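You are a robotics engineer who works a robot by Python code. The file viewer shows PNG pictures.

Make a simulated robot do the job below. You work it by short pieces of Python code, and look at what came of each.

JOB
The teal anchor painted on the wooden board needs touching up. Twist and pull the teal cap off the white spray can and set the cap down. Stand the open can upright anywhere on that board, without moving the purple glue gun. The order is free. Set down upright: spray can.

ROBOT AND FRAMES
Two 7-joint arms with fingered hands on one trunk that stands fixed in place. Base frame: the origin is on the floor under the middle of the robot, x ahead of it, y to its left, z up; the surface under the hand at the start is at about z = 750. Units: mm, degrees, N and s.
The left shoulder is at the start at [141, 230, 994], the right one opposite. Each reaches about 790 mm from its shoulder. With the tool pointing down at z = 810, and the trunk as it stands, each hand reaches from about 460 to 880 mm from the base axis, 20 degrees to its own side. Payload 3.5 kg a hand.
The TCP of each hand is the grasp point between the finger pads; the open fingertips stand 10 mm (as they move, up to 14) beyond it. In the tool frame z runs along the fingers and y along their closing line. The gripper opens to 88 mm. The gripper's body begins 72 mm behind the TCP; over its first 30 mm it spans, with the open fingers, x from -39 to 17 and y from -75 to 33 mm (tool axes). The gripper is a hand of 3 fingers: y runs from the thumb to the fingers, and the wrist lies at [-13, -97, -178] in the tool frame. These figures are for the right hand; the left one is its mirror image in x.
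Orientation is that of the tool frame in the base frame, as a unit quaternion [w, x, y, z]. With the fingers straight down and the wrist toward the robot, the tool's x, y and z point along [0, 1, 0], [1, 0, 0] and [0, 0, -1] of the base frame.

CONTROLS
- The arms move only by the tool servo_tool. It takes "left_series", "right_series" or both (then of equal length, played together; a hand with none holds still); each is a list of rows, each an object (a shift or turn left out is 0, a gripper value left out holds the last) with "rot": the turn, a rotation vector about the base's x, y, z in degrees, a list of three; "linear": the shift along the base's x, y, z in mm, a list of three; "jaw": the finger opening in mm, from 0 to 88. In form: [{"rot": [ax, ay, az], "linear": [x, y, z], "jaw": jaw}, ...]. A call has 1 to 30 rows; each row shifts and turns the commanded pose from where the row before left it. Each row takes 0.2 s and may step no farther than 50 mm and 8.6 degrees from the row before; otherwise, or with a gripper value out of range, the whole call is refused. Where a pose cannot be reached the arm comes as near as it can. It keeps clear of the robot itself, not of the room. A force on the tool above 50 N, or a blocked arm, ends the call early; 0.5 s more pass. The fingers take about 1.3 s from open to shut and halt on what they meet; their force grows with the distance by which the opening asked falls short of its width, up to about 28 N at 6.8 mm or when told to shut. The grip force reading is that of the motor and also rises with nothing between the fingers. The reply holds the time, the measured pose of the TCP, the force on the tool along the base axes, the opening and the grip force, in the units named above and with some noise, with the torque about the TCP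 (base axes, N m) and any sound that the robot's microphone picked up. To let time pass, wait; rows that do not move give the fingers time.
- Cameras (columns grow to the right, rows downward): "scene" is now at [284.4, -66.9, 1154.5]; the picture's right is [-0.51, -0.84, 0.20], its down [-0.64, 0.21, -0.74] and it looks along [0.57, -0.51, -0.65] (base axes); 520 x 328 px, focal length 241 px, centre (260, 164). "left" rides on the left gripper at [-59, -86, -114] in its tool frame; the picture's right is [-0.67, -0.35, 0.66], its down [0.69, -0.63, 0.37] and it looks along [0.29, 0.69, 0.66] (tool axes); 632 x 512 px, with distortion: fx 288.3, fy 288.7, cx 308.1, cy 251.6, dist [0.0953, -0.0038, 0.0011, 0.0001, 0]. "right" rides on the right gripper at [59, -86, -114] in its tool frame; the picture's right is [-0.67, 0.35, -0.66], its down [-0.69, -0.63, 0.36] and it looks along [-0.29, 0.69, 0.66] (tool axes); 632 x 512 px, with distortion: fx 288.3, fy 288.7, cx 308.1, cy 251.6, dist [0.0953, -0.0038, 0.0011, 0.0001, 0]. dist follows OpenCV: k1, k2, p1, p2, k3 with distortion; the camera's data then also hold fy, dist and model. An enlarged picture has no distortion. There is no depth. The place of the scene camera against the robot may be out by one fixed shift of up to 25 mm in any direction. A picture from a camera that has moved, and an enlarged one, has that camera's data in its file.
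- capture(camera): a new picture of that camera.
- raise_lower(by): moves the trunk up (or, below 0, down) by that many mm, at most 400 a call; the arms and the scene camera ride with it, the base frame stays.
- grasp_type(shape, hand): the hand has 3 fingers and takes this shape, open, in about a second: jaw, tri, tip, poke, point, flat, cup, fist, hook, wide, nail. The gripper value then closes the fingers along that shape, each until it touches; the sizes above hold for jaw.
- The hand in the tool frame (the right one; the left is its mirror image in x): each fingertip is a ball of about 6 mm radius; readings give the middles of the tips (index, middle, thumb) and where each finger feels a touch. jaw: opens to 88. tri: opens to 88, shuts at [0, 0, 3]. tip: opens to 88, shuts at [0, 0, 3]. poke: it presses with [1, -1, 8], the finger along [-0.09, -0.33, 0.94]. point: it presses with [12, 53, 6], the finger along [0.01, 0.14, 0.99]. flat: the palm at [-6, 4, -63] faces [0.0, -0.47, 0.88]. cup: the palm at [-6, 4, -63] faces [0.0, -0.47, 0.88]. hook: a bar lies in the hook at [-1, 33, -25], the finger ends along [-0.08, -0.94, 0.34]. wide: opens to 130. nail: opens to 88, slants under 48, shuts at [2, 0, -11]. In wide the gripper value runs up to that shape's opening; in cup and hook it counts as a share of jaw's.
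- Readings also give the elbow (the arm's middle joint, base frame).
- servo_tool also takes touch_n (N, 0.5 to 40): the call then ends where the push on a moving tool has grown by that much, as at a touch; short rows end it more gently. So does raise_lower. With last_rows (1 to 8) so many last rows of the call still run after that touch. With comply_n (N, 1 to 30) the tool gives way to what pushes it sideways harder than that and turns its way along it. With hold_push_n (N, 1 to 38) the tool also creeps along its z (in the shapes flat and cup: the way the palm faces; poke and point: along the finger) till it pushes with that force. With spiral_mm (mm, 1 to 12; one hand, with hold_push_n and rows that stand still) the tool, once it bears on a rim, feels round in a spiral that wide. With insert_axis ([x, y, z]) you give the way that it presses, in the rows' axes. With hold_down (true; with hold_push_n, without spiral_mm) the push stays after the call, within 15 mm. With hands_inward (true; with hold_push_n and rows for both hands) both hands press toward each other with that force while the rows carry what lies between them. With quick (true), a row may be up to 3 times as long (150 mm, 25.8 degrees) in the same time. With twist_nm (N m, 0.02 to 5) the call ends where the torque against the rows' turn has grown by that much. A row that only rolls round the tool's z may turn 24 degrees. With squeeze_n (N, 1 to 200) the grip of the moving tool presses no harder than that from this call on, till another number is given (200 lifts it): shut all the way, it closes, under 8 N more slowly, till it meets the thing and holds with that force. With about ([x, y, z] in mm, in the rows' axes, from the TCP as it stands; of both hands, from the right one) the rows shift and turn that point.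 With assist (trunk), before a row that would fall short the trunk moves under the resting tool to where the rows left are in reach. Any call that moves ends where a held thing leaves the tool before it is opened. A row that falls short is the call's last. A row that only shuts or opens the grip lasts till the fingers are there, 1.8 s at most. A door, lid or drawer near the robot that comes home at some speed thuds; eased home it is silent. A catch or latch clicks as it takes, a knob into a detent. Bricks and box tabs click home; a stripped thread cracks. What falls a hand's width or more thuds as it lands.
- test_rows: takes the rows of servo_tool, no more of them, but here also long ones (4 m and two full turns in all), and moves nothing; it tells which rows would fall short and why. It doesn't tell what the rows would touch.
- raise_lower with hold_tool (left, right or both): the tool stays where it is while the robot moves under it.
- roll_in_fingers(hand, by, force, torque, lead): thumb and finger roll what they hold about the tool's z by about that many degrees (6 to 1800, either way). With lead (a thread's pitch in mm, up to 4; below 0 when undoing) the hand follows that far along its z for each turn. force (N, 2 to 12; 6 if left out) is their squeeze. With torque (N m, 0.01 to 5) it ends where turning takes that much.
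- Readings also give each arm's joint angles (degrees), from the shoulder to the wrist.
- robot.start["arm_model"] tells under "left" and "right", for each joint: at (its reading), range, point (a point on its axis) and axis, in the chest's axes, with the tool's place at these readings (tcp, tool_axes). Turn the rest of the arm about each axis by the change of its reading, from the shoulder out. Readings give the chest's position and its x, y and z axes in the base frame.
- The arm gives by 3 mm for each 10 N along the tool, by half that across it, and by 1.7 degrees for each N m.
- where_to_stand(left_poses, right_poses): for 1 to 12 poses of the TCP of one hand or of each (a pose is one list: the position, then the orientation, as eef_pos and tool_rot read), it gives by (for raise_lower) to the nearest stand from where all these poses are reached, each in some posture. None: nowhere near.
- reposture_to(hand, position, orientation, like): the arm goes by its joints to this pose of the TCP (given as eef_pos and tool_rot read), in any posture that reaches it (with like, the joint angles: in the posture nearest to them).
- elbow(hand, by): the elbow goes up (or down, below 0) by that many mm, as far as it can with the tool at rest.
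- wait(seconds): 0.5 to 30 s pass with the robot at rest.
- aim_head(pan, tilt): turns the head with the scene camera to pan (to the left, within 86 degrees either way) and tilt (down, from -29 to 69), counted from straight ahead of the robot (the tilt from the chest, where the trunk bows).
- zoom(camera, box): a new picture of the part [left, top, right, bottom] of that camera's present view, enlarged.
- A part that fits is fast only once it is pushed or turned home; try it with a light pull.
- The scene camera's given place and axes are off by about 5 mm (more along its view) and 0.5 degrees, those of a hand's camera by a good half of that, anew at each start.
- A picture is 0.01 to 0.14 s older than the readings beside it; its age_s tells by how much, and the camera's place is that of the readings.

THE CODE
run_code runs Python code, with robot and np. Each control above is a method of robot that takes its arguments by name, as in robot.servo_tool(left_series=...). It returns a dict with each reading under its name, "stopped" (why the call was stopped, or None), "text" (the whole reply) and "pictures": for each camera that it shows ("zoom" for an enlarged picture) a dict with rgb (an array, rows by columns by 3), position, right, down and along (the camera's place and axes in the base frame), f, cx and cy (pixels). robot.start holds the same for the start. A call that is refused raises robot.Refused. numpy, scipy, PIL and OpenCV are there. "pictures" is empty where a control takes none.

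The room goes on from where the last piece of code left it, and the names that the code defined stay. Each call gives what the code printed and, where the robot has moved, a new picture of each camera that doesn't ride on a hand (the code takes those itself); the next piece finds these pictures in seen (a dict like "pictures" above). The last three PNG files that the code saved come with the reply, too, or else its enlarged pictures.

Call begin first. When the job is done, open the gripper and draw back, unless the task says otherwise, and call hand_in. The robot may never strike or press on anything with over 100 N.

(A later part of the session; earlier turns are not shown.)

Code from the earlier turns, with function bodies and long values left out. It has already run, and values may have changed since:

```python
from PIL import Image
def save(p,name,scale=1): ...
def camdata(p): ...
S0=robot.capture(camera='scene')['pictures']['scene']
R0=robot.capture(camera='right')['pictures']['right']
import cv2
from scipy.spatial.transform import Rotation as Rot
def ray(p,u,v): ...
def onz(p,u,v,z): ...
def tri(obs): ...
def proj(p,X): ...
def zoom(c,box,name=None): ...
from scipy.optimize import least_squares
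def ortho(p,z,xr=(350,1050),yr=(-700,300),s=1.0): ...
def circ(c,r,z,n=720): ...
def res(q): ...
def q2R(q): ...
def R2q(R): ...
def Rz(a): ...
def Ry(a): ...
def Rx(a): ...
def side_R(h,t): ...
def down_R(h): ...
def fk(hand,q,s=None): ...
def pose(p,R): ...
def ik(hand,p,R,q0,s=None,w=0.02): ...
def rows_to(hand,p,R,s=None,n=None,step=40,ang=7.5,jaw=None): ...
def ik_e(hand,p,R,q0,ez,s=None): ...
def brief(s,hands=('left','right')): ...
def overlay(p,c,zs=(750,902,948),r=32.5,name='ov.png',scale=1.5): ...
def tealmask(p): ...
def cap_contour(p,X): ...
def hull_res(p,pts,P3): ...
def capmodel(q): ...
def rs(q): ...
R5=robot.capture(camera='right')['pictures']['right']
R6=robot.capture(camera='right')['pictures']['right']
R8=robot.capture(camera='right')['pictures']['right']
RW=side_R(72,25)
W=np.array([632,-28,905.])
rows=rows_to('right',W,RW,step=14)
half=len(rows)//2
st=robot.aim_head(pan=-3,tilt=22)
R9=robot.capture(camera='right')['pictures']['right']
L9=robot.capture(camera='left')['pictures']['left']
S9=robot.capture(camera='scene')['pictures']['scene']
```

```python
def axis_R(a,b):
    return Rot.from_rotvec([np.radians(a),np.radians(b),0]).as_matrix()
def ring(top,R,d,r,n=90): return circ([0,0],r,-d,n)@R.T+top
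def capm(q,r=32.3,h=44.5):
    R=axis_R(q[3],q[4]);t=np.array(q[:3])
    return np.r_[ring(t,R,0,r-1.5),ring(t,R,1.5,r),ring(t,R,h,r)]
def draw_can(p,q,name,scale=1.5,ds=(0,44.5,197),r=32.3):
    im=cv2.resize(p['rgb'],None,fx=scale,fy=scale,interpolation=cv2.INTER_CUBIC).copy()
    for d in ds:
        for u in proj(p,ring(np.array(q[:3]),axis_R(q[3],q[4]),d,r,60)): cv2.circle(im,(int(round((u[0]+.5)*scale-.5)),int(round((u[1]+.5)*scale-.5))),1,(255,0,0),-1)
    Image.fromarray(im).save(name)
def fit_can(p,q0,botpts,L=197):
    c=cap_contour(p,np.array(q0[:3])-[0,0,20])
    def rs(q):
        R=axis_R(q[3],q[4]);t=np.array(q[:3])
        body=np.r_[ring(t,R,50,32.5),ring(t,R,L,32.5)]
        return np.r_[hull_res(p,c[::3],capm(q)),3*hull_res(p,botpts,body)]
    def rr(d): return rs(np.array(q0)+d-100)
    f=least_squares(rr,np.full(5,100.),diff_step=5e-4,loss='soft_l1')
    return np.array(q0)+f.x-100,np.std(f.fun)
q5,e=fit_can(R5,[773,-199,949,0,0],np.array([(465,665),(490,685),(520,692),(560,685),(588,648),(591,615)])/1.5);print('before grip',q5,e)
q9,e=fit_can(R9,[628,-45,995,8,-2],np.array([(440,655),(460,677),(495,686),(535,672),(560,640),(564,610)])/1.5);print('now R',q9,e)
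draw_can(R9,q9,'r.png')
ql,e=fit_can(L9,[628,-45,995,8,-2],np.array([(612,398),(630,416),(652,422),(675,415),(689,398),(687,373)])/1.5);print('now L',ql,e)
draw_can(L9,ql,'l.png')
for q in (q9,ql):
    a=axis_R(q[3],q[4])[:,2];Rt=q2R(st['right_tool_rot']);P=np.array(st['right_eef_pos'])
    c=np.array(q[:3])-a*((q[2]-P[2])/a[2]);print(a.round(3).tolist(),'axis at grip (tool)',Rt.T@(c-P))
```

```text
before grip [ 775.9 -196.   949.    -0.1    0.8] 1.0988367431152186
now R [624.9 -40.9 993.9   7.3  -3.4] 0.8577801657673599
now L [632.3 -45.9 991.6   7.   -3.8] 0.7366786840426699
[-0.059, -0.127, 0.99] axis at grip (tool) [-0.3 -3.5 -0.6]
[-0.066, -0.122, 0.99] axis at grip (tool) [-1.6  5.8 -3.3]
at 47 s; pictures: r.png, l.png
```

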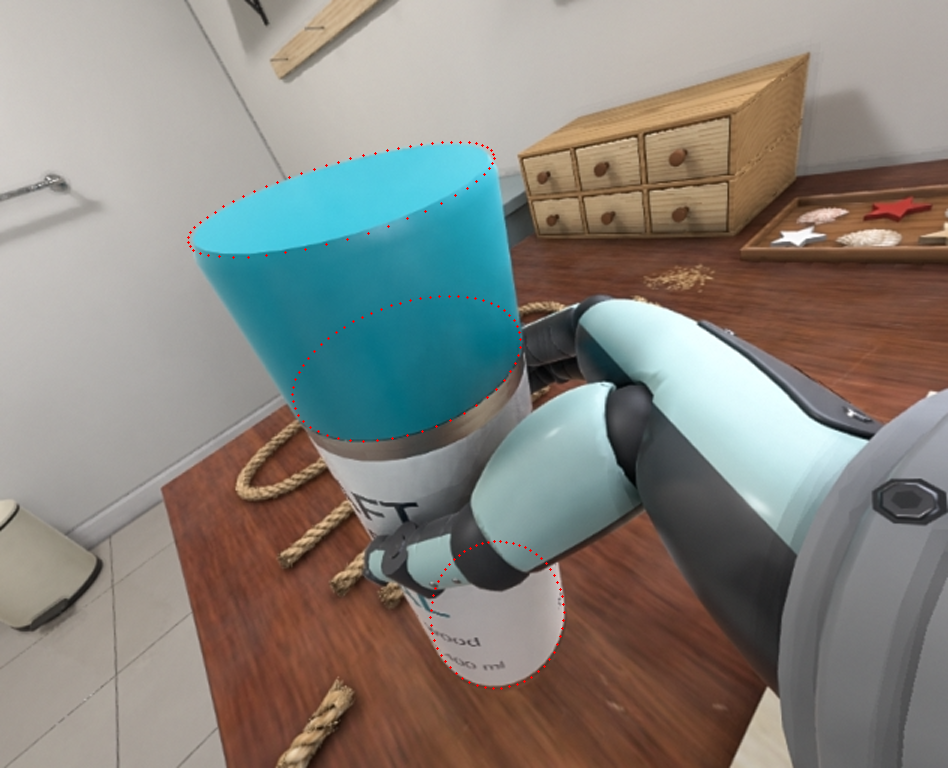

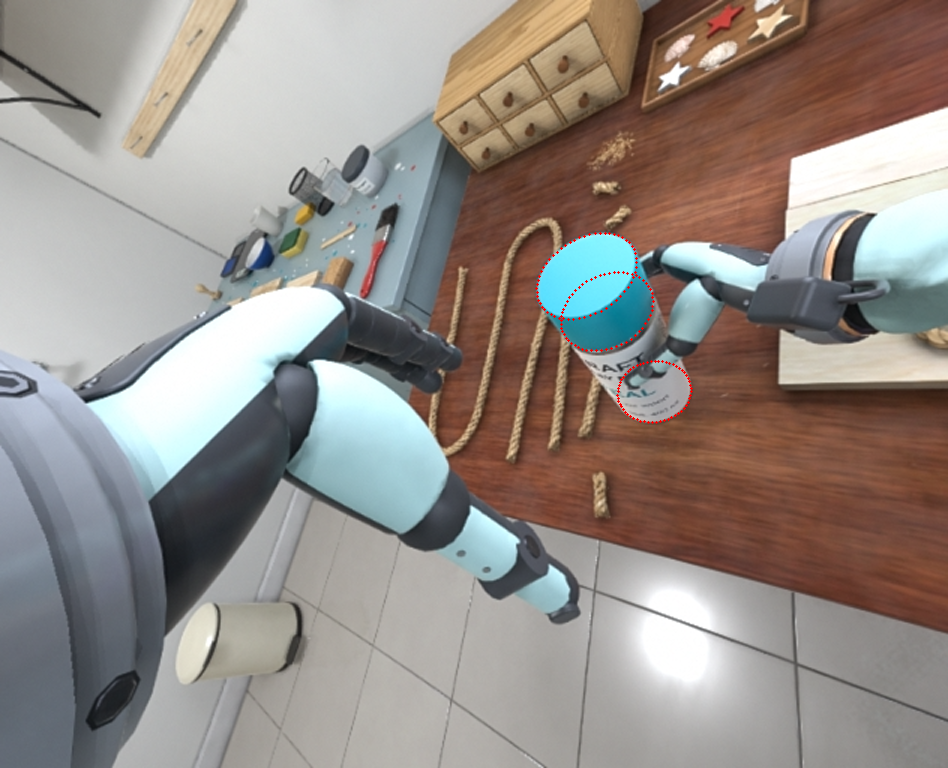

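```python
st=robot.elbow(hand='right',by=25)
RW=side_R(72,33)
W=np.array([632,-28,870.])
st=robot.servo_tool(right_series=rows_to('right',W,RW,step=8,ang=2)+[{}]*2);brief(st,['right'])
Ra=robot.capture(camera='right')['pictures']['right'];La=robot.capture(camera='left')['pictures']['left']
def fit_cap(p,q0):
    c=cap_contour(p,np.array(q0[:3])-[0,0,20])
    def rr(d): return hull_res(p,c[::2],capm(np.array(q0)+d-100))
    f=least_squares(rr,np.full(5,100.),diff_step=5e-4,loss='soft_l1')
    return np.array(q0)+f.x-100,np.std(f.fun)
print('ref',fit_cap(R9,q9),fit_cap(R5,q5))
qa,e=fit_cap(Ra,[630,-28,962,0,0]);print(qa,e);draw_can(Ra,qa,'r.png')
ql,e=fit_cap(La,[634,-30,962,0,0]);print(ql,e);draw_can(La,ql,'l.png')
```

```text
t 48.6 stopped None
right pos [631.3, -28.4, 875.1] x [0.161, 0.515, 0.842] z [0.26, 0.801, -0.539] F [2.4, 0.1, 7.6] T [0.09, -0.1, 0.02] w 48.0 ff 28.7 
   q [85.5, 59.9, -58.5, 116.8, 47.7, -61.2, 146.5] elb [382.8, -415.7, 944.0]
  > left_mean force: [0.36, -0.02, 0.11]
  > right_mean force: [2.51, 0.51, 7.7]
  > right_touch: [[7.2, 34.0, -23.0], [-10.7, 32.0, 1.8], [1.7, -31.4, -20.9]]
  > right joints allow a turn about the tool's z of: [40.0, -350.0]
ref (array([624.9, -41. , 994.1,   7.1,  -2.7]), np.float64(0.5904958573626127)) (array([ 775.8, -196.1,  949.1,   -0.2,    1.1]), np.float64(0.3858495346335984))
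[632.3 -31.5 946.1 -24.3  28.2] 6.893748359554279
[612.5 -45.  959.2   1.9 -22.8] 2.2114422476702718
at 49 s; pictures: scene, r.png, l.png
```

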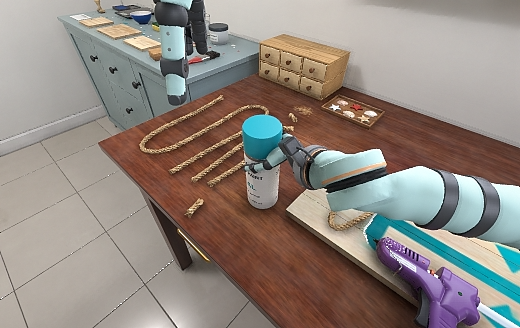

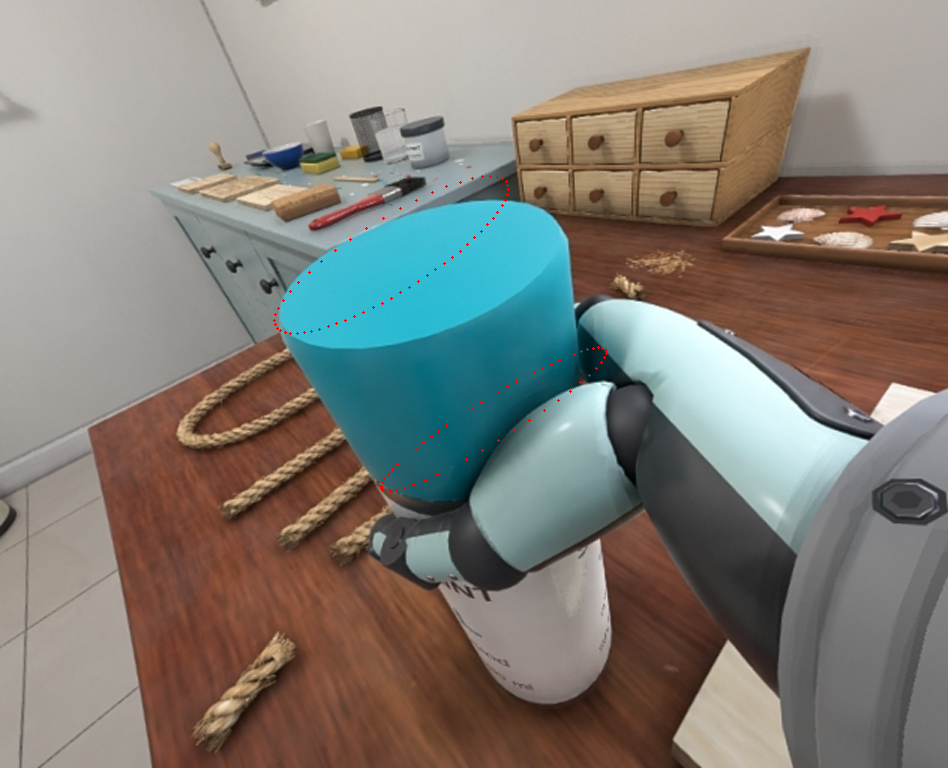

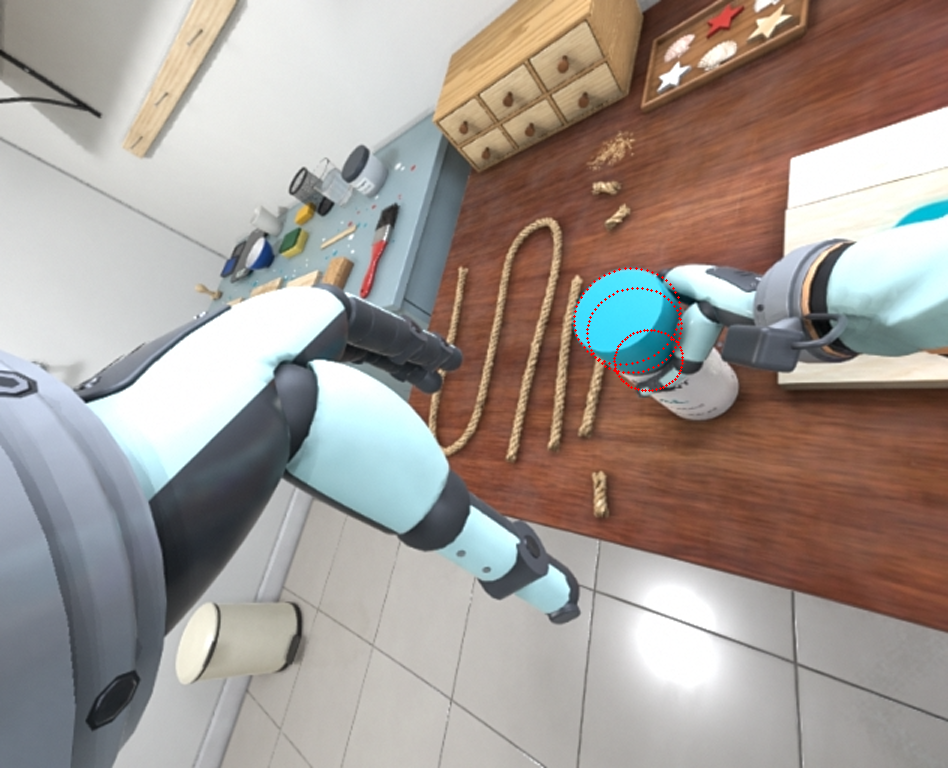

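```python
def fit_pts(p,q0,cappts,botpts,L=197):
    def rs(q):
        R=axis_R(q[3],q[4]);t=np.array(q[:3])
        body=np.r_[ring(t,R,50,32.5),ring(t,R,L,32.5)]
        return np.r_[hull_res(p,cappts,capm(q)),3*hull_res(p,botpts,body)]
    def rr(d): return rs(np.array(q0)+d-100)
    f=least_squares(rr,np.full(5,100.),diff_step=5e-4,loss='soft_l1')
    return np.array(q0)+f.x-100,np.std(f.fun)
c=cap_contour(Ra,[628,-40,930]);c=c[(c[:,1]*1.5<300)|(c[:,0]*1.5<440)]
qa,e=fit_pts(Ra,[626,-45,950,0,0],c[::2],np.array([(470,640),(500,684),(530,701),(560,703),(595,683),(610,640),(606,585)])/1.5);print(qa,e);draw_can(Ra,qa,'r.png')
zs=zoom('scene',[190,100,370,215],'zs.png')
zl=zoom('left',[370,165,530,295],'zl.png')
```

```text
[620.9 -39.4 950.9  -2.2  -3.1] 0.7671697135192597
at 49 s; pictures: r.png, zs.png, zl.png
```

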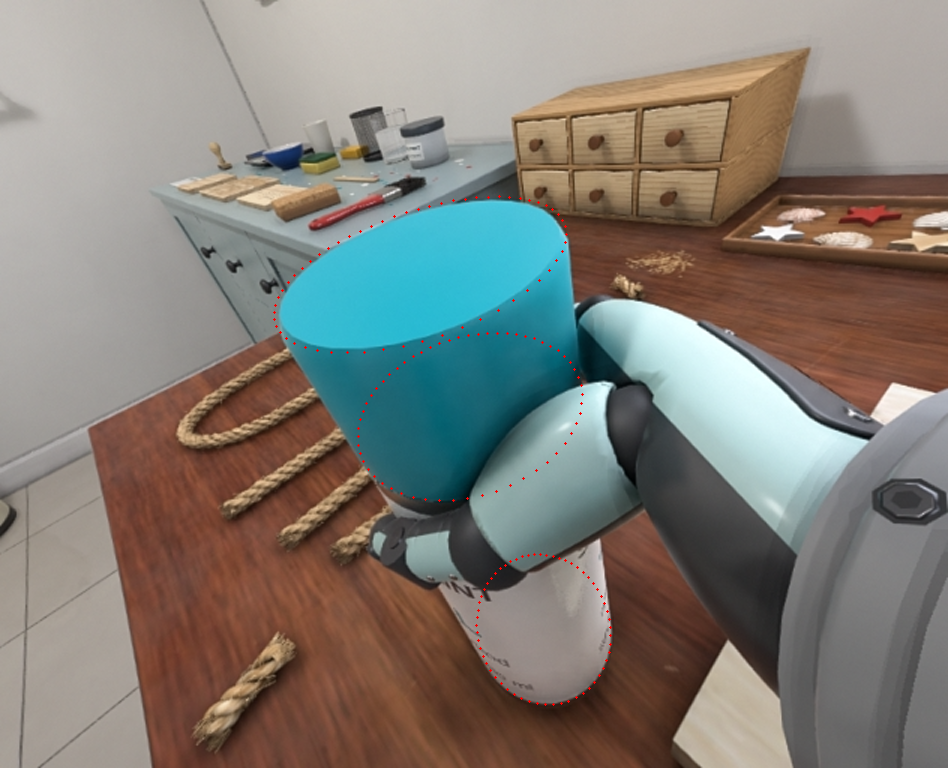

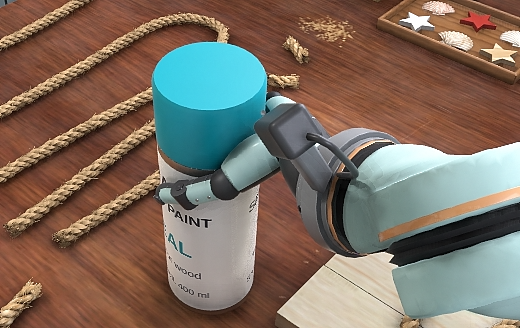

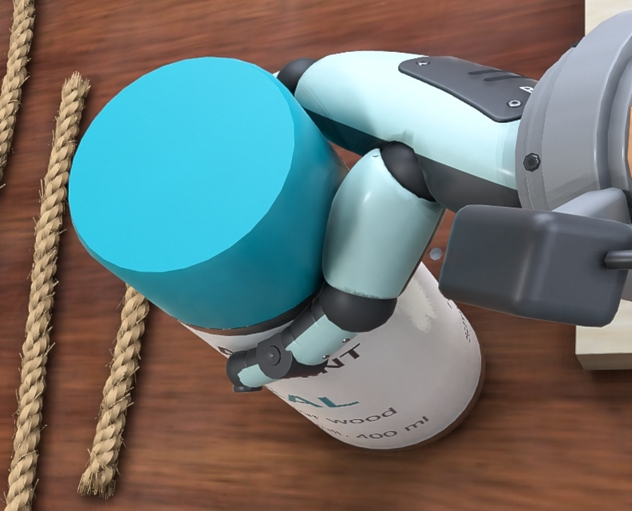

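```python
st=robot.servo_tool(right_series=[{'rot':[0.5,0.7,0],'linear':[0,0,0.3]}]*4+[{}]*3,about=[-26,0,-123]);brief(st,['right'])
st=robot.servo_tool(right_series=[{}]*4,squeeze_n=10);brief(st,['right'])
st=robot.servo_tool(right_series=[{'jaw':j} for j in (58,63,68,73,78,83,88)]+[{}]*3);brief(st,['right'])
Rb=robot.capture(camera='right')['pictures']['right'];Lb=robot.capture(camera='left')['pictures']['left']
save(Rb,'r.png',1.5)
zs=zoom('scene',[190,100,370,215],'zs.png')
zl=zoom('left',[370,165,530,295],'zl.png')
```

```text
t 50.1 stopped None
right pos [637.1, -30.1, 873.8] x [0.204, 0.485, 0.85] z [0.232, 0.82, -0.523] F [1.1, 1.0, 3.5] T [0.19, -0.04, 0.02] w 48.0 ff 27.8 
   q [85.8, 60.4, -58.3, 114.8, 51.2, -58.4, 145.0] elb [379.6, -417.3, 945.2]
  > left_mean force: [0.34, 0.08, -0.17]
  > right_mean force: [0.8, 0.09, 3.67]
  > right_touch: [[7.6, 34.0, -22.5], [-9.8, 31.6, 1.5], [0.8, -32.0, -21.1]]
  > right joints allow a turn about the tool's z of: [40.0, -360.0]
t 51.4 stopped None
right pos [637.0, -30.6, 874.0] x [0.204, 0.487, 0.849] z [0.232, 0.819, -0.525] F [-0.1, -1.0, 4.3] T [0.08, -0.07, 0.02] w 54.4 ff 10.5 
   q [85.9, 60.4, -58.4, 114.8, 51.4, -58.5, 144.9] elb [378.0, -415.8, 944.3]
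  > left_mean force: [0.12, 0.01, -0.19]
  > right_mean force: [0.69, -0.43, 3.87]
  > right_touch: [[8.6, 27.9, -44.8], [-9.3, 31.9, 2.0], [1.8, -32.2, -24.4]]
  > right joints allow a turn about the tool's z of: [40.0, -360.0]
t 60.8 stopped None
right pos [637.7, -32.3, 876.0] x [0.204, 0.487, 0.849] z [0.232, 0.819, -0.525] F [0.6, -1.2, 0.2] T [0.0, 0.04, 0.03] w 78.0 ff 0.0 
   q [85.9, 60.6, -58.1, 114.8, 51.6, -58.4, 144.7] elb [384.2, -414.0, 944.3]
  > left_mean force: [0.05, -0.06, -0.06]
  > right_mean force: [0.13, -0.72, 0.19]
  > right_touch: [[8.3, 29.8, -32.4], -, [10.8, -25.3, -51.9]]
  > right joints allow a turn about the tool's z of: [40.0, -360.0]
at 62 s; pictures: scene, r.png, zs.png, zl.png
```

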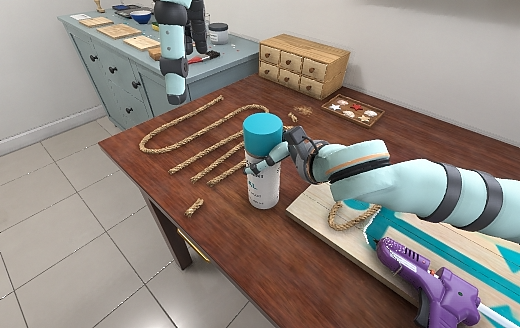

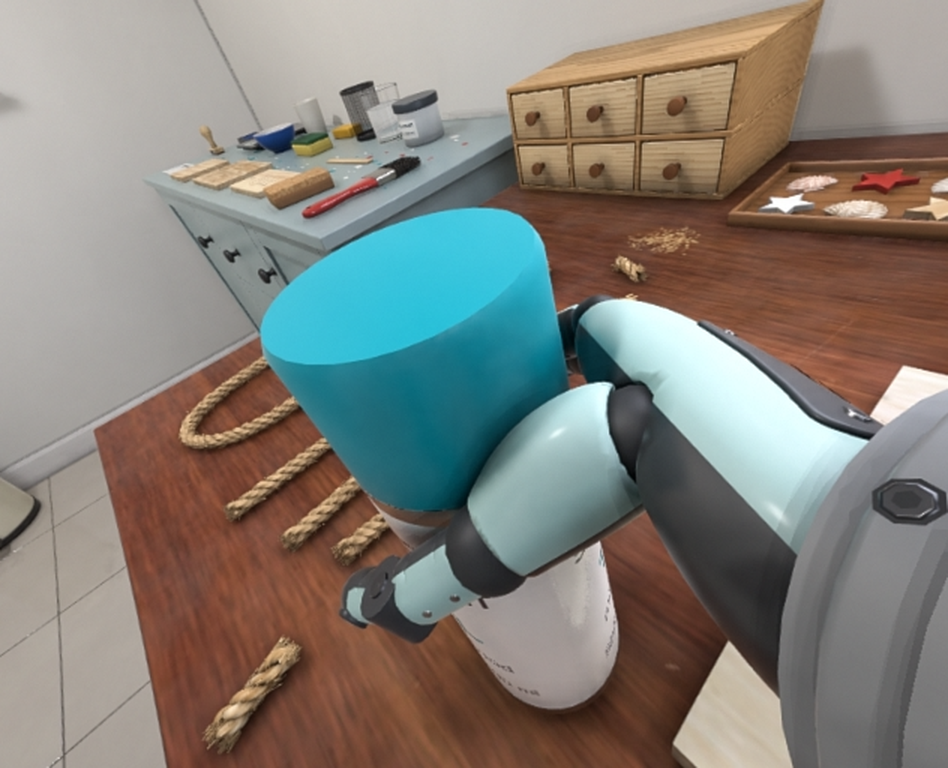

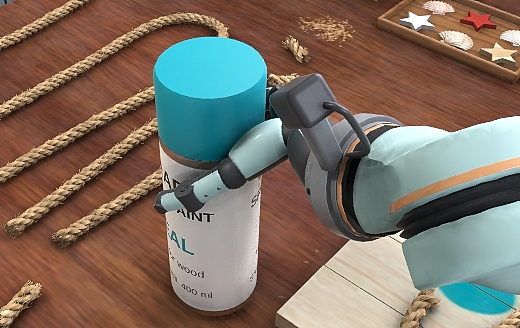

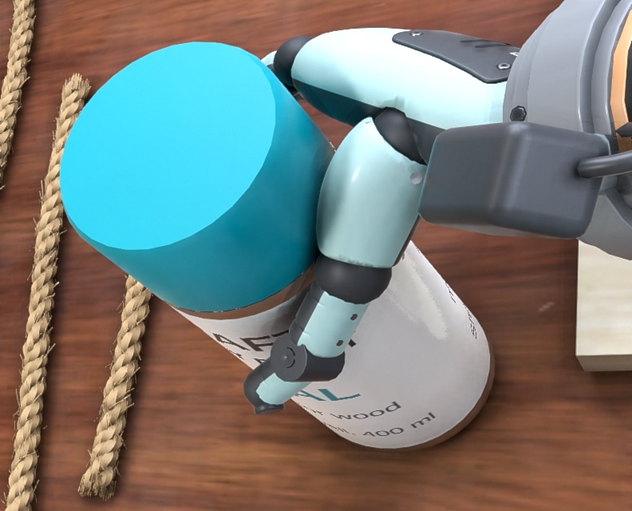

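```python
hd=np.array([np.cos(np.radians(73)),np.sin(np.radians(73)),0])
st=robot.servo_tool(right_series=[{'linear':[float(v) for v in -2*hd],'jaw':88}]*8+[{}]*2);brief(st,['right'])
st=robot.servo_tool(right_series=[{'linear':[float(v) for v in -5*hd],'jaw':88}]*8+[{}]*2,squeeze_n=200);brief(st,['right'])
Rb=robot.capture(camera='right')['pictures']['right'];Lb=robot.capture(camera='left')['pictures']['left']
save(Rb,'r.png',1.5)
zs=zoom('scene',[190,100,370,215],'zs.png')
zl=zoom('left',[370,165,530,295],'zl.png')
```

```text
t 66.1 stopped None
right pos [634.5, -46.5, 869.0] x [0.204, 0.487, 0.849] z [0.232, 0.819, -0.525] F [0.9, -0.2, -0.5] T [-0.01, -0.02, 0.0] w 84.6 ff 0.2 
   q [83.8, 63.1, -57.5, 116.5, 51.0, -56.7, 143.9] elb [371.2, -428.3, 944.8]
  > left_mean force: [-0.14, 0.15, -0.18]
  > right_mean force: [-0.15, 0.08, 0.52]
  > right joints allow a turn about the tool's z of: [100.0, -360.0]
t 68.2 stopped None
right pos [623.8, -85.6, 870.0] x [0.204, 0.487, 0.849] z [0.232, 0.819, -0.525] F [0.9, 0.4, 0.0] T [-0.01, -0.02, -0.02] w 84.6 ff 0.0 
   q [80.3, 70.9, -55.5, 120.1, 52.2, -51.5, 140.9] elb [341.3, -459.3, 952.7]
  > left_mean force: [0.06, 0.43, -0.47]
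  > right_mean force: [-0.23, -0.1, 0.14]
  > right joints allow a turn about the tool's z of: [100.0, -360.0]
at 68 s; pictures: scene, r.png, zs.png, zl.png
```

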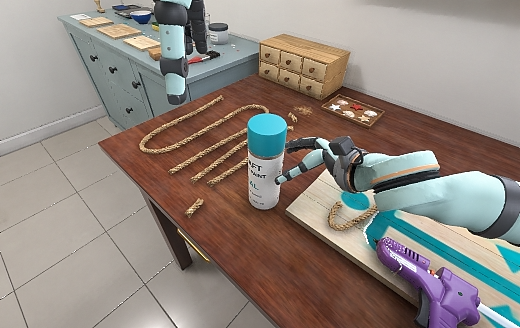

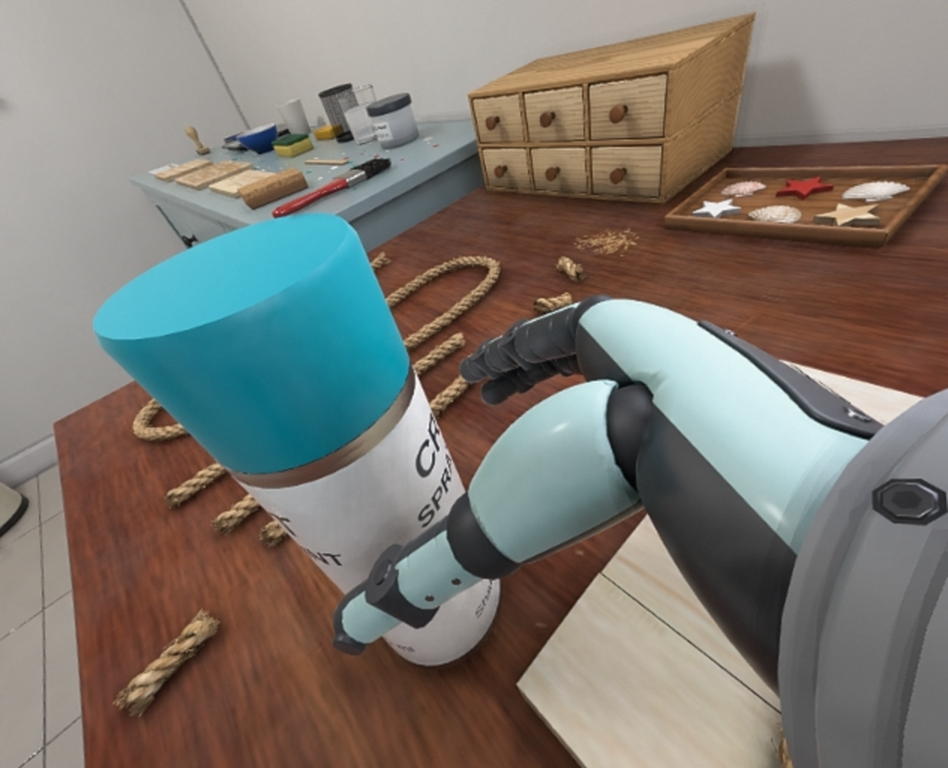

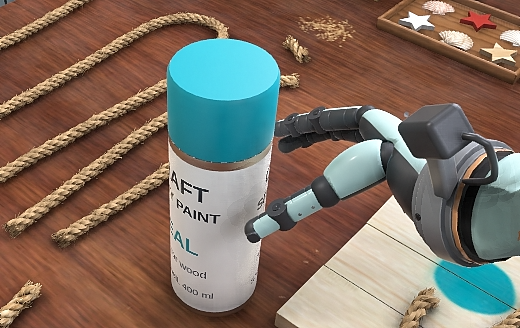

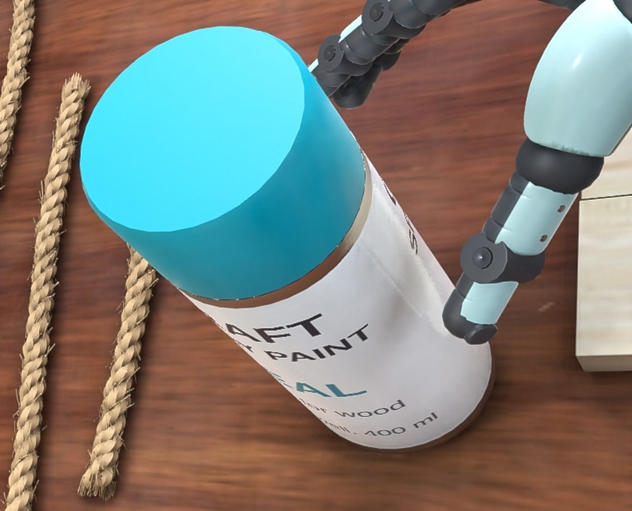

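```python
qb,e=fit_cap(Rb,[630,-45,949,0,0]);print('R',qb,e)
qb,e=fit_can(Rb,qb,np.array([(398,650),(415,663),(440,666),(470,654),(492,625),(499,595)])/1.5);print('R',qb,e)
zl_c=cap_contour(zl,[632,-45,935])
ql,e=fit_pts(zl,[632,-45,949,0,0],zl_c[::4],np.array([(345,437),(375,451),(410,452),(450,437),(485,405),(494,370)]));print('L',ql,e)
# glue gun height
for nm,o in {'screw':[(S0,732/2.5,602/2.5),(R0,115/1.5,536/1.5)],'led':[(S0,667/2.5,561/2.5),(R0,143/1.5,459/1.5)],'nozzle':[(S0,571/2.5,551/2.5),(R0,131/1.5,381/1.5)],'board corner':[(S0,340/2.5,543/2.5),(R0,59/1.5,218/1.5)],'dot':[(S0,520/2.5,467/2.5),(R0,225/1.5,329/1.5)]}.items(): print(nm,tri(o))
qc=np.array(st['right_joint angles'])
for t in (8,14):
  for h in (72,82):
    q,e=ik_e('right',np.array([634,-32,862]),side_R(h,t),qc,940);print(t,h,q,round(e,1),fk('right',q)[2][[3,4,5,6]].round().tolist())
  for h in (45,55):
    q,e=ik_e('right',np.array([688,-250,880]),side_R(h,t),qc,940);print(t,h,'place',q,round(e,1),fk('right',q)[2][[3,4,5,6]].round().tolist())
```

```text
R [628.3 -50.2 949.4  -0.5   0.4] 0.49083561772980777
R [628.2 -50.2 949.2   0.   -0.2] 0.6479836858470563
L [636.4 -54.  948.8  -0.1  -0.4] 1.12652205195704
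screw (array([ 413.6, -317.9,  769.1]), [5.4, 5.4])
led (array([ 463.9, -288.5,  772.9]), [3.9, 3.9])
nozzle (array([ 512.6, -231.3,  756.3]), [1.9, 1.9])
board corner (array([599.2, -80.9, 740.2]), [0.3, 0.3])
dot (array([ 627.2, -237.9,  732.4]), [2.2, 2.2])
8 72 [ 68.2  56.6 -53.2 113.9   5.8 -39.  170. ] 0.3 [[351.0, -424.0, 870.0], [412.0, -350.0, 864.0], [487.0, -171.0, 874.0], [532.0, -140.0, 868.0]]
8 82 [ 73.1  60.8 -58.7 108.6   0.5 -20.2 170. ] 0.2 [[355.0, -433.0, 898.0], [422.0, -366.0, 885.0], [513.0, -195.0, 874.0], [552.0, -156.0, 868.0]]
8 45 place [ 48.3  68.9 -28.3 112.1  11.1 -45.1 170. ] 0.3 [[272.0, -489.0, 874.0], [356.0, -444.0, 874.0], [494.0, -307.0, 892.0], [548.0, -300.0, 886.0]]
8 55 place [ 51.2  75.4 -34.  107.3   6.7 -25.9 170. ] 0.1 [[269.0, -501.0, 906.0], [357.0, -464.0, 897.0], [507.0, -340.0, 892.0], [559.0, -324.0, 886.0]]
14 72 [ 76.6  60.5 -61.  115.2  13.1 -42.7 170. ] 0.1 [[363.0, -428.0, 908.0], [421.0, -352.0, 898.0], [488.0, -169.0, 893.0], [532.0, -139.0, 882.0]]
14 82 [ 82.6  64.4 -68.4 109.9   6.2 -23.1 170. ] 0.0 [[365.0, -434.0, 937.0], [430.0, -366.0, 920.0], [514.0, -192.0, 893.0], [552.0, -155.0, 882.0]]
14 45 place [ 55.6  75.2 -36.6 113.1  18.9 -48.3 170. ] 0.1 [[280.0, -496.0, 913.0], [363.0, -448.0, 908.0], [495.0, -306.0, 911.0], [549.0, -299.0, 900.0]]
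14 55 place [ 59.   80.6 -42.7 108.4  15.3 -28.3 166.4] 0.0 [[275.0, -504.0, 940.0], [362.0, -466.0, 928.0], [508.0, -338.0, 911.0], [559.0, -322.0, 900.0]]
at 68 s; pictures: none, as the robot has not moved
```

```python
can=np.array([633.,-52.3])
RW=side_R(76,12);hd=np.array([np.cos(np.radians(76)),np.sin(np.radians(76)),0]);yt=RW[:,1]
G=np.r_[can,860.]+11*hd-1.0*yt
st=robot.servo_tool(right_series=rows_to('right',G-55*hd+[0,0,6],RW,step=8,ang=4,jaw=88)+[{}]*2);brief(st,['right'])
st=robot.servo_tool(right_series=rows_to('right',G,RW,step=6),touch_n=1.5);brief(st,['right'])
Rc=robot.capture(camera='right')['pictures']['right']
save(Rc,'r.png',1.5)
zs=zoom('scene',[190,100,520,310],'zs.png')
zl=zoom('left',[370,165,560,295],'zl.png')
```

```text
t 69.9 stopped None
right pos [620.8, -95.8, 864.5] x [0.059, 0.206, 0.977] z [0.242, 0.946, -0.214] F [1.1, 0.6, 0.4] T [0.0, 0.01, -0.03] w 84.6 ff 0.1 
   q [59.0, 66.7, -41.9, 118.1, 24.0, -28.6, 147.2] elb [305.0, -473.0, 884.3]
  > left_mean force: [0.14, -0.34, -0.6]
  > right_mean force: [-0.05, -0.2, 0.29]
  > right joints allow a turn about the tool's z of: [120.0, -360.0]
t 72.6 stopped None
right pos [632.6, -39.6, 859.9] x [0.052, 0.2, 0.978] z [0.234, 0.95, -0.207] F [-0.1, 0.5, 0.4] T [0.02, 0.01, -0.02] w 84.6 ff 0.1 
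   q [64.2, 56.4, -45.2, 114.0, 22.8, -35.1, 147.4] elb [338.7, -429.1, 857.4]
  > right joints allow a turn about the tool's z of: [120.0, -360.0]
at 73 s; pictures: scene, r.png, zs.png, zl.png
```

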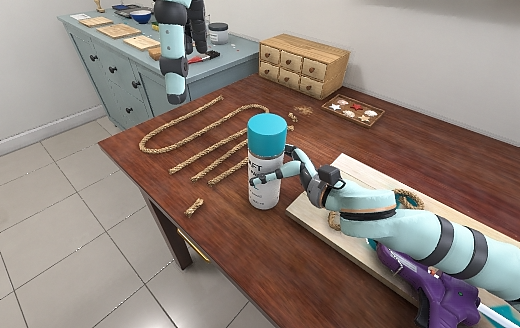

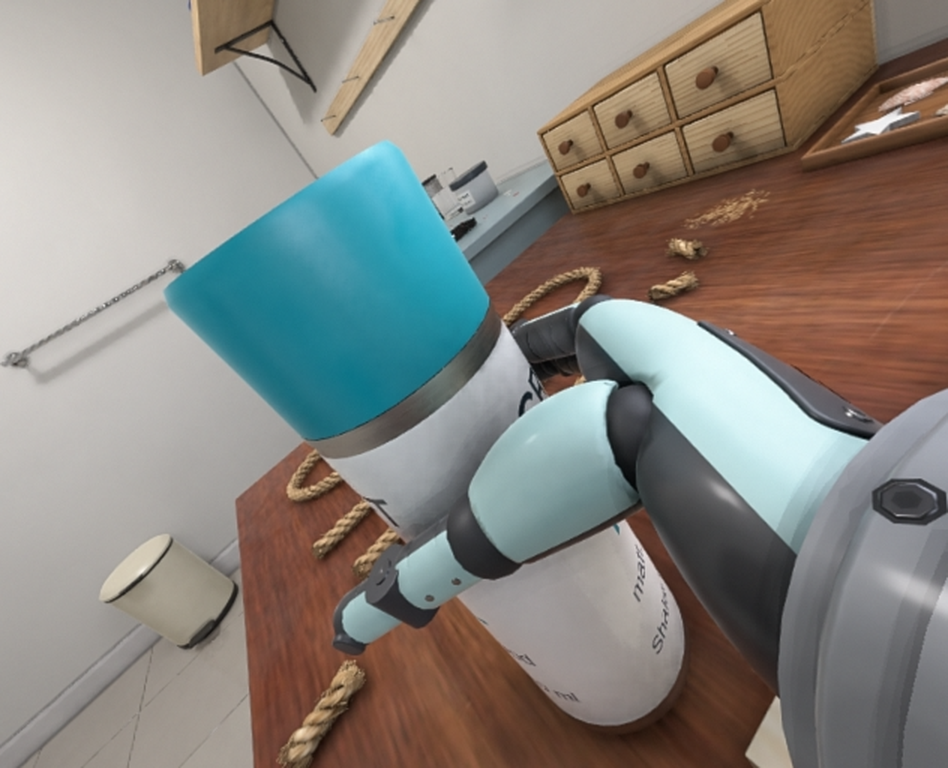

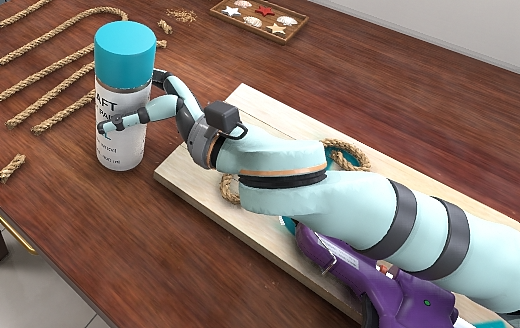

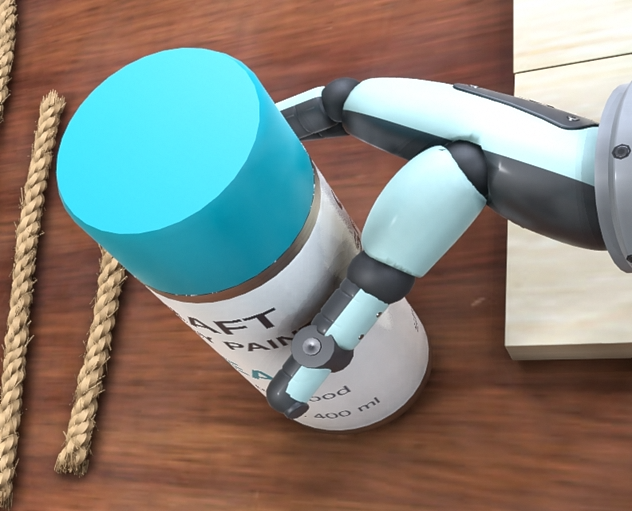

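```python
st=robot.elbow(hand='right',by=45);brief(st,['right'])
Sx=robot.capture(camera='scene')['pictures']['scene']
print(camdata(S9),camdata(Sx))
a=np.hstack([S9['rgb'][200:328,340:520],Sx['rgb'][200:328,340:520]]);Image.fromarray(a).resize((1260,448),Image.LANCZOS).save('cmp.png')
st=robot.servo_tool(right_series=[{'jaw':0},{},{}],squeeze_n=10);brief(st,['right']);print(st['right_fingertips'])
zl=zoom('left',[370,165,560,295],'zl.png')
```

```text
t 73.5 stopped None
right pos [632.1, -39.6, 860.0] x [0.05, 0.198, 0.979] z [0.234, 0.95, -0.205] F [-0.2, -0.1, 0.0] T [0.01, 0.01, 0.02] w 84.6 ff 0.1 
   q [73.6, 62.3, -58.6, 114.3, 9.8, -33.4, 167.7] elb [353.3, -438.9, 906.1]
{'position': array([ 301.4,   -6.9, 1155.2]), 'right': array([-0., -1.,  0.]), 'down': array([-0.7,  0. , -0.7]), 'along': array([ 0.7, -0. , -0.7]), 'f': 241.3, 'cx': 260.0, 'cy': 164.0, 'age_s': 0.028} {'position': array([ 300.1,   -6.8, 1155.8]), 'right': array([-0., -1.,  0.]), 'down': array([-0.7,  0. , -0.7]), 'along': array([ 0.7, -0. , -0.7]), 'f': 241.3, 'cx': 260.0, 'cy': 164.0, 'age_s': 0.041}
t 75.5 stopped None
right pos [632.8, -39.6, 860.0] x [0.053, 0.199, 0.979] z [0.233, 0.95, -0.206] F [2.0, 0.9, 1.1] T [0.01, -0.04, 0.03] w 55.2 ff 9.9 
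   q [73.7, 62.3, -58.6, 114.3, 10.0, -33.4, 167.5] elb [353.3, -438.9, 906.1]
  > left_mean force: [0.15, -0.06, 0.16]
  > right_mean force: [0.82, 0.07, 0.29]
  > right_touch: [[6.2, 34.5, -13.9], [-7.8, 31.7, 1.1], [-0.3, -30.3, -3.6]]
  > right joints allow a turn about the tool's z of: [120.0, -360.0]
[[5.0, 35.5, 2.9], [-8.8, 36.4, 2.6], [-0.6, -33.2, 1.6]]
at 75 s; pictures: scene, cmp.png, zl.png
```

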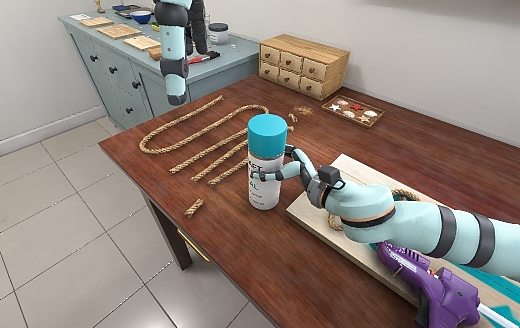

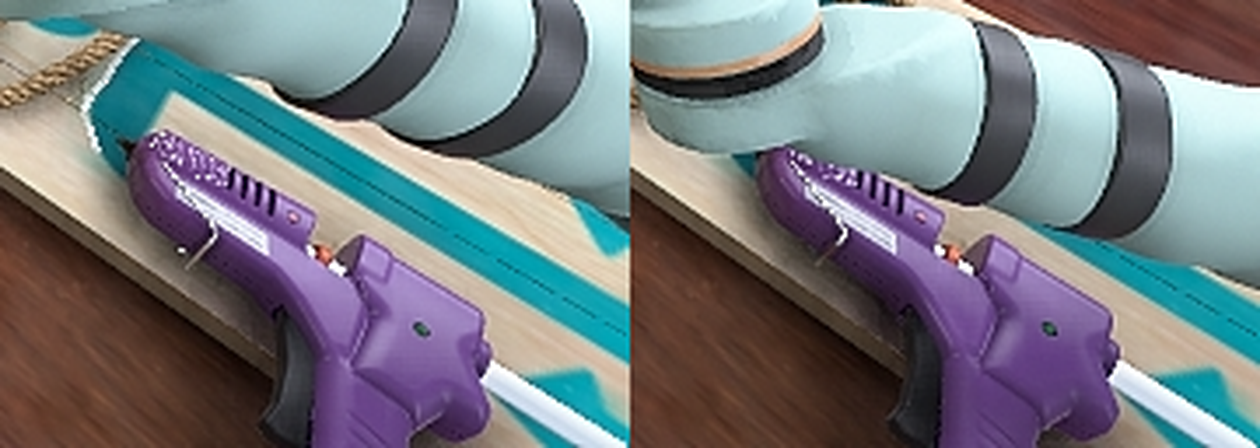

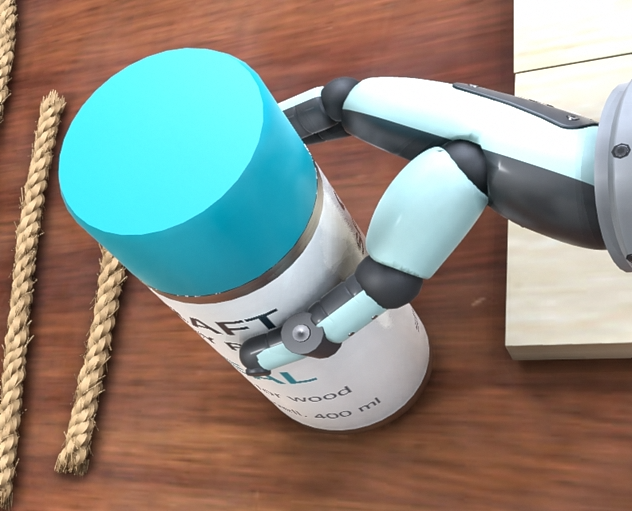

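```python
st=robot.servo_tool(right_series=[{'jaw':88},{}],squeeze_n=200);brief(st,['right'])
st=robot.servo_tool(right_series=[{'linear':[float(v) for v in 1.5*hd+0.1*yt]}]*4+[{}]*2,touch_n=1.0);brief(st,['right'])
st=robot.servo_tool(right_series=[{'jaw':0},{},{}],squeeze_n=10);brief(st,['right']);print(st['right_fingertips'])
st=robot.servo_tool(right_series=[{'jaw':0},{},{},{},{}],squeeze_n=200);brief(st,['right']);print(st['right_fingertips'])
zl=zoom('left',[370,165,560,295],'zl.png')
Rc=robot.capture(camera='right')['pictures']['right']
qc_,e=fit_cap(Rc,[628,-50,949,0,0]);print(qc_,e);draw_can(Rc,qc_,'r.png')
```

```text
t 80.8 stopped None
right pos [632.5, -39.8, 860.0] x [0.053, 0.199, 0.979] z [0.233, 0.95, -0.206] F [0.2, 0.6, 1.1] T [0.01, 0.01, 0.0] w 81.9 ff 0.0 
   q [73.7, 62.4, -58.6, 114.4, 10.0, -33.4, 167.5] elb [353.3, -438.9, 906.1]
  > left_mean force: [0.04, 0.13, 0.0]
  > right_mean force: [0.31, -0.03, -0.02]
  > right joints allow a turn about the tool's z of: [120.0, -360.0]
t 82.5 stopped None
right pos [635.0, -35.9, 860.3] x [0.053, 0.199, 0.979] z [0.233, 0.95, -0.206] F [0.3, -0.1, -0.3] T [0.0, -0.02, 0.0] w 80.7 ff 0.0 
   q [70.9, 59.5, -54.4, 113.6, 14.3, -34.2, 160.7] elb [352.8, -433.4, 890.1]
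  > left_mean force: [-0.37, -0.11, -0.27]
  > right_mean force: [0.28, -0.5, 0.09]
  > right joints allow a turn about the tool's z of: [120.0, -360.0]
t 84.4 stopped None
right pos [634.8, -35.7, 860.2] x [0.053, 0.199, 0.979] z [0.233, 0.95, -0.206] F [-1.2, 1.0, -0.3] T [0.07, 0.07, -0.06] w 54.3 ff 10.1 
   q [70.9, 59.5, -54.4, 113.6, 14.3, -34.2, 160.8] elb [352.8, -433.4, 890.1]
  > left_mean force: [-0.2, -0.09, 0.04]
  > right_mean force: [0.42, -0.11, 0.08]
  > right_touch: [[7.1, 34.9, -19.1], [-8.3, 30.3, 1.1], [0.1, -29.5, -7.5]]
  > right joints allow a turn about the tool's z of: [120.0, -360.0]
[[4.2, 36.4, 3.2], [-9.0, 34.4, 3.7], [0.2, -29.8, 1.5]]
t 85.5 stopped None
right pos [634.6, -34.5, 859.8] x [0.053, 0.197, 0.979] z [0.235, 0.95, -0.204] F [0.5, 1.0, 0.2] T [0.03, -0.01, -0.02] w 48.0 ff 27.8 
   q [70.8, 59.4, -54.3, 113.6, 14.2, -34.2, 160.8] elb [352.2, -430.4, 888.1]
  > left_mean force: [0.1, 0.08, -0.15]
  > right_mean force: [-0.45, 0.92, 0.01]
  > right_touch: [[5.9, 36.2, -18.2], [-8.4, 29.3, 2.1], [-0.1, -29.1, -9.1]]
  > right joints allow a turn about the tool's z of: [120.0, -360.0]
[[5.7, 34.3, 2.9], [-8.7, 33.3, 2.5], [2.1, -27.4, 2.0]]
[630.1 -48.9 947.6  -0.3   0.7] 0.704797839309632
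at 86 s; pictures: scene, zl.png, r.png
```

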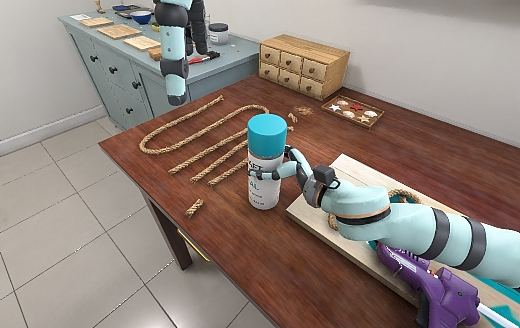

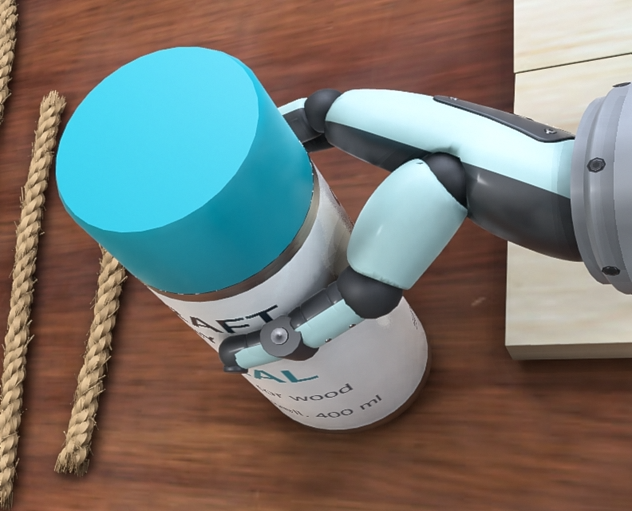

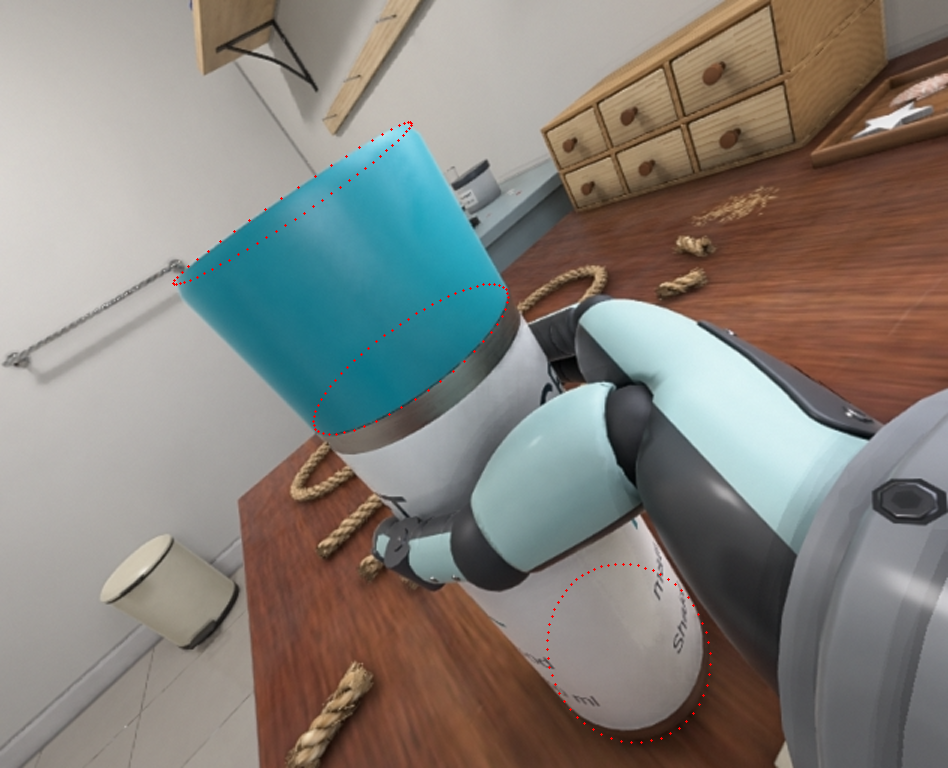

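```python
RL=down_R(-45)
capc=np.array([633.5,-51.5])
rows=rows_to('left',np.r_[capc,1030],RL,step=20,ang=6)
tw=[{'linear':[0,0,-98]},{'rot':[0,0,45]},{'linear':[0,0,70]}]
print(robot.test_rows(left_series=rows+tw)['text'])
st=robot.servo_tool(left_series=rows+[{}]*2);brief(st)
Ld=robot.capture(camera='left')['pictures']['left']
qd,e=fit_cap(Ld,[635,-52,948,0,0]);print(qd,e);draw_can(Ld,qd,'l.png')
```

```text
every row is in reach
left fingertips at the last pose, as now bent (base frame): [[681.0, -56.0, 1001.0], [682.0, -42.0, 1000.0], [582.0, -51.0, 1002.0]]
t 88.5 stopped None
left pos [631.8, -50.3, 1028.7] x [0.708, 0.706, -0.001] z [-0.003, 0.001, -1.0] F [-0.3, 0.8, -0.2] T [-0.01, 0.02, 0.02] w 87.8 ff 0.0 
   q [122.0, 33.8, -52.1, 67.7, 113.0, -99.5, 47.7] elb [430.8, 239.5, 1075.7]
right pos [634.8, -35.0, 859.7] x [0.054, 0.196, 0.979] z [0.236, 0.95, -0.203] F [-0.3, 0.1, 0.1] T [0.08, 0.11, -0.01] w 47.4 ff 27.6 
   q [70.8, 59.5, -54.3, 113.7, 14.3, -34.3, 160.8] elb [352.2, -430.4, 888.1]
  > left_mean force: [0.12, 0.09, 0.23]
  > right_mean force: [-0.27, 0.7, 0.25]
  > right_touch: [[6.1, 36.7, -18.0], [-8.8, 30.3, 1.8], [0.0, -28.7, -9.0]]
  > left joints allow a turn about the tool's z of: [50.0, -90.0]
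[632.4 -56.2 948.4  -0.9  -2.7] 0.49582653916642366
at 88 s; pictures: scene, l.png
```

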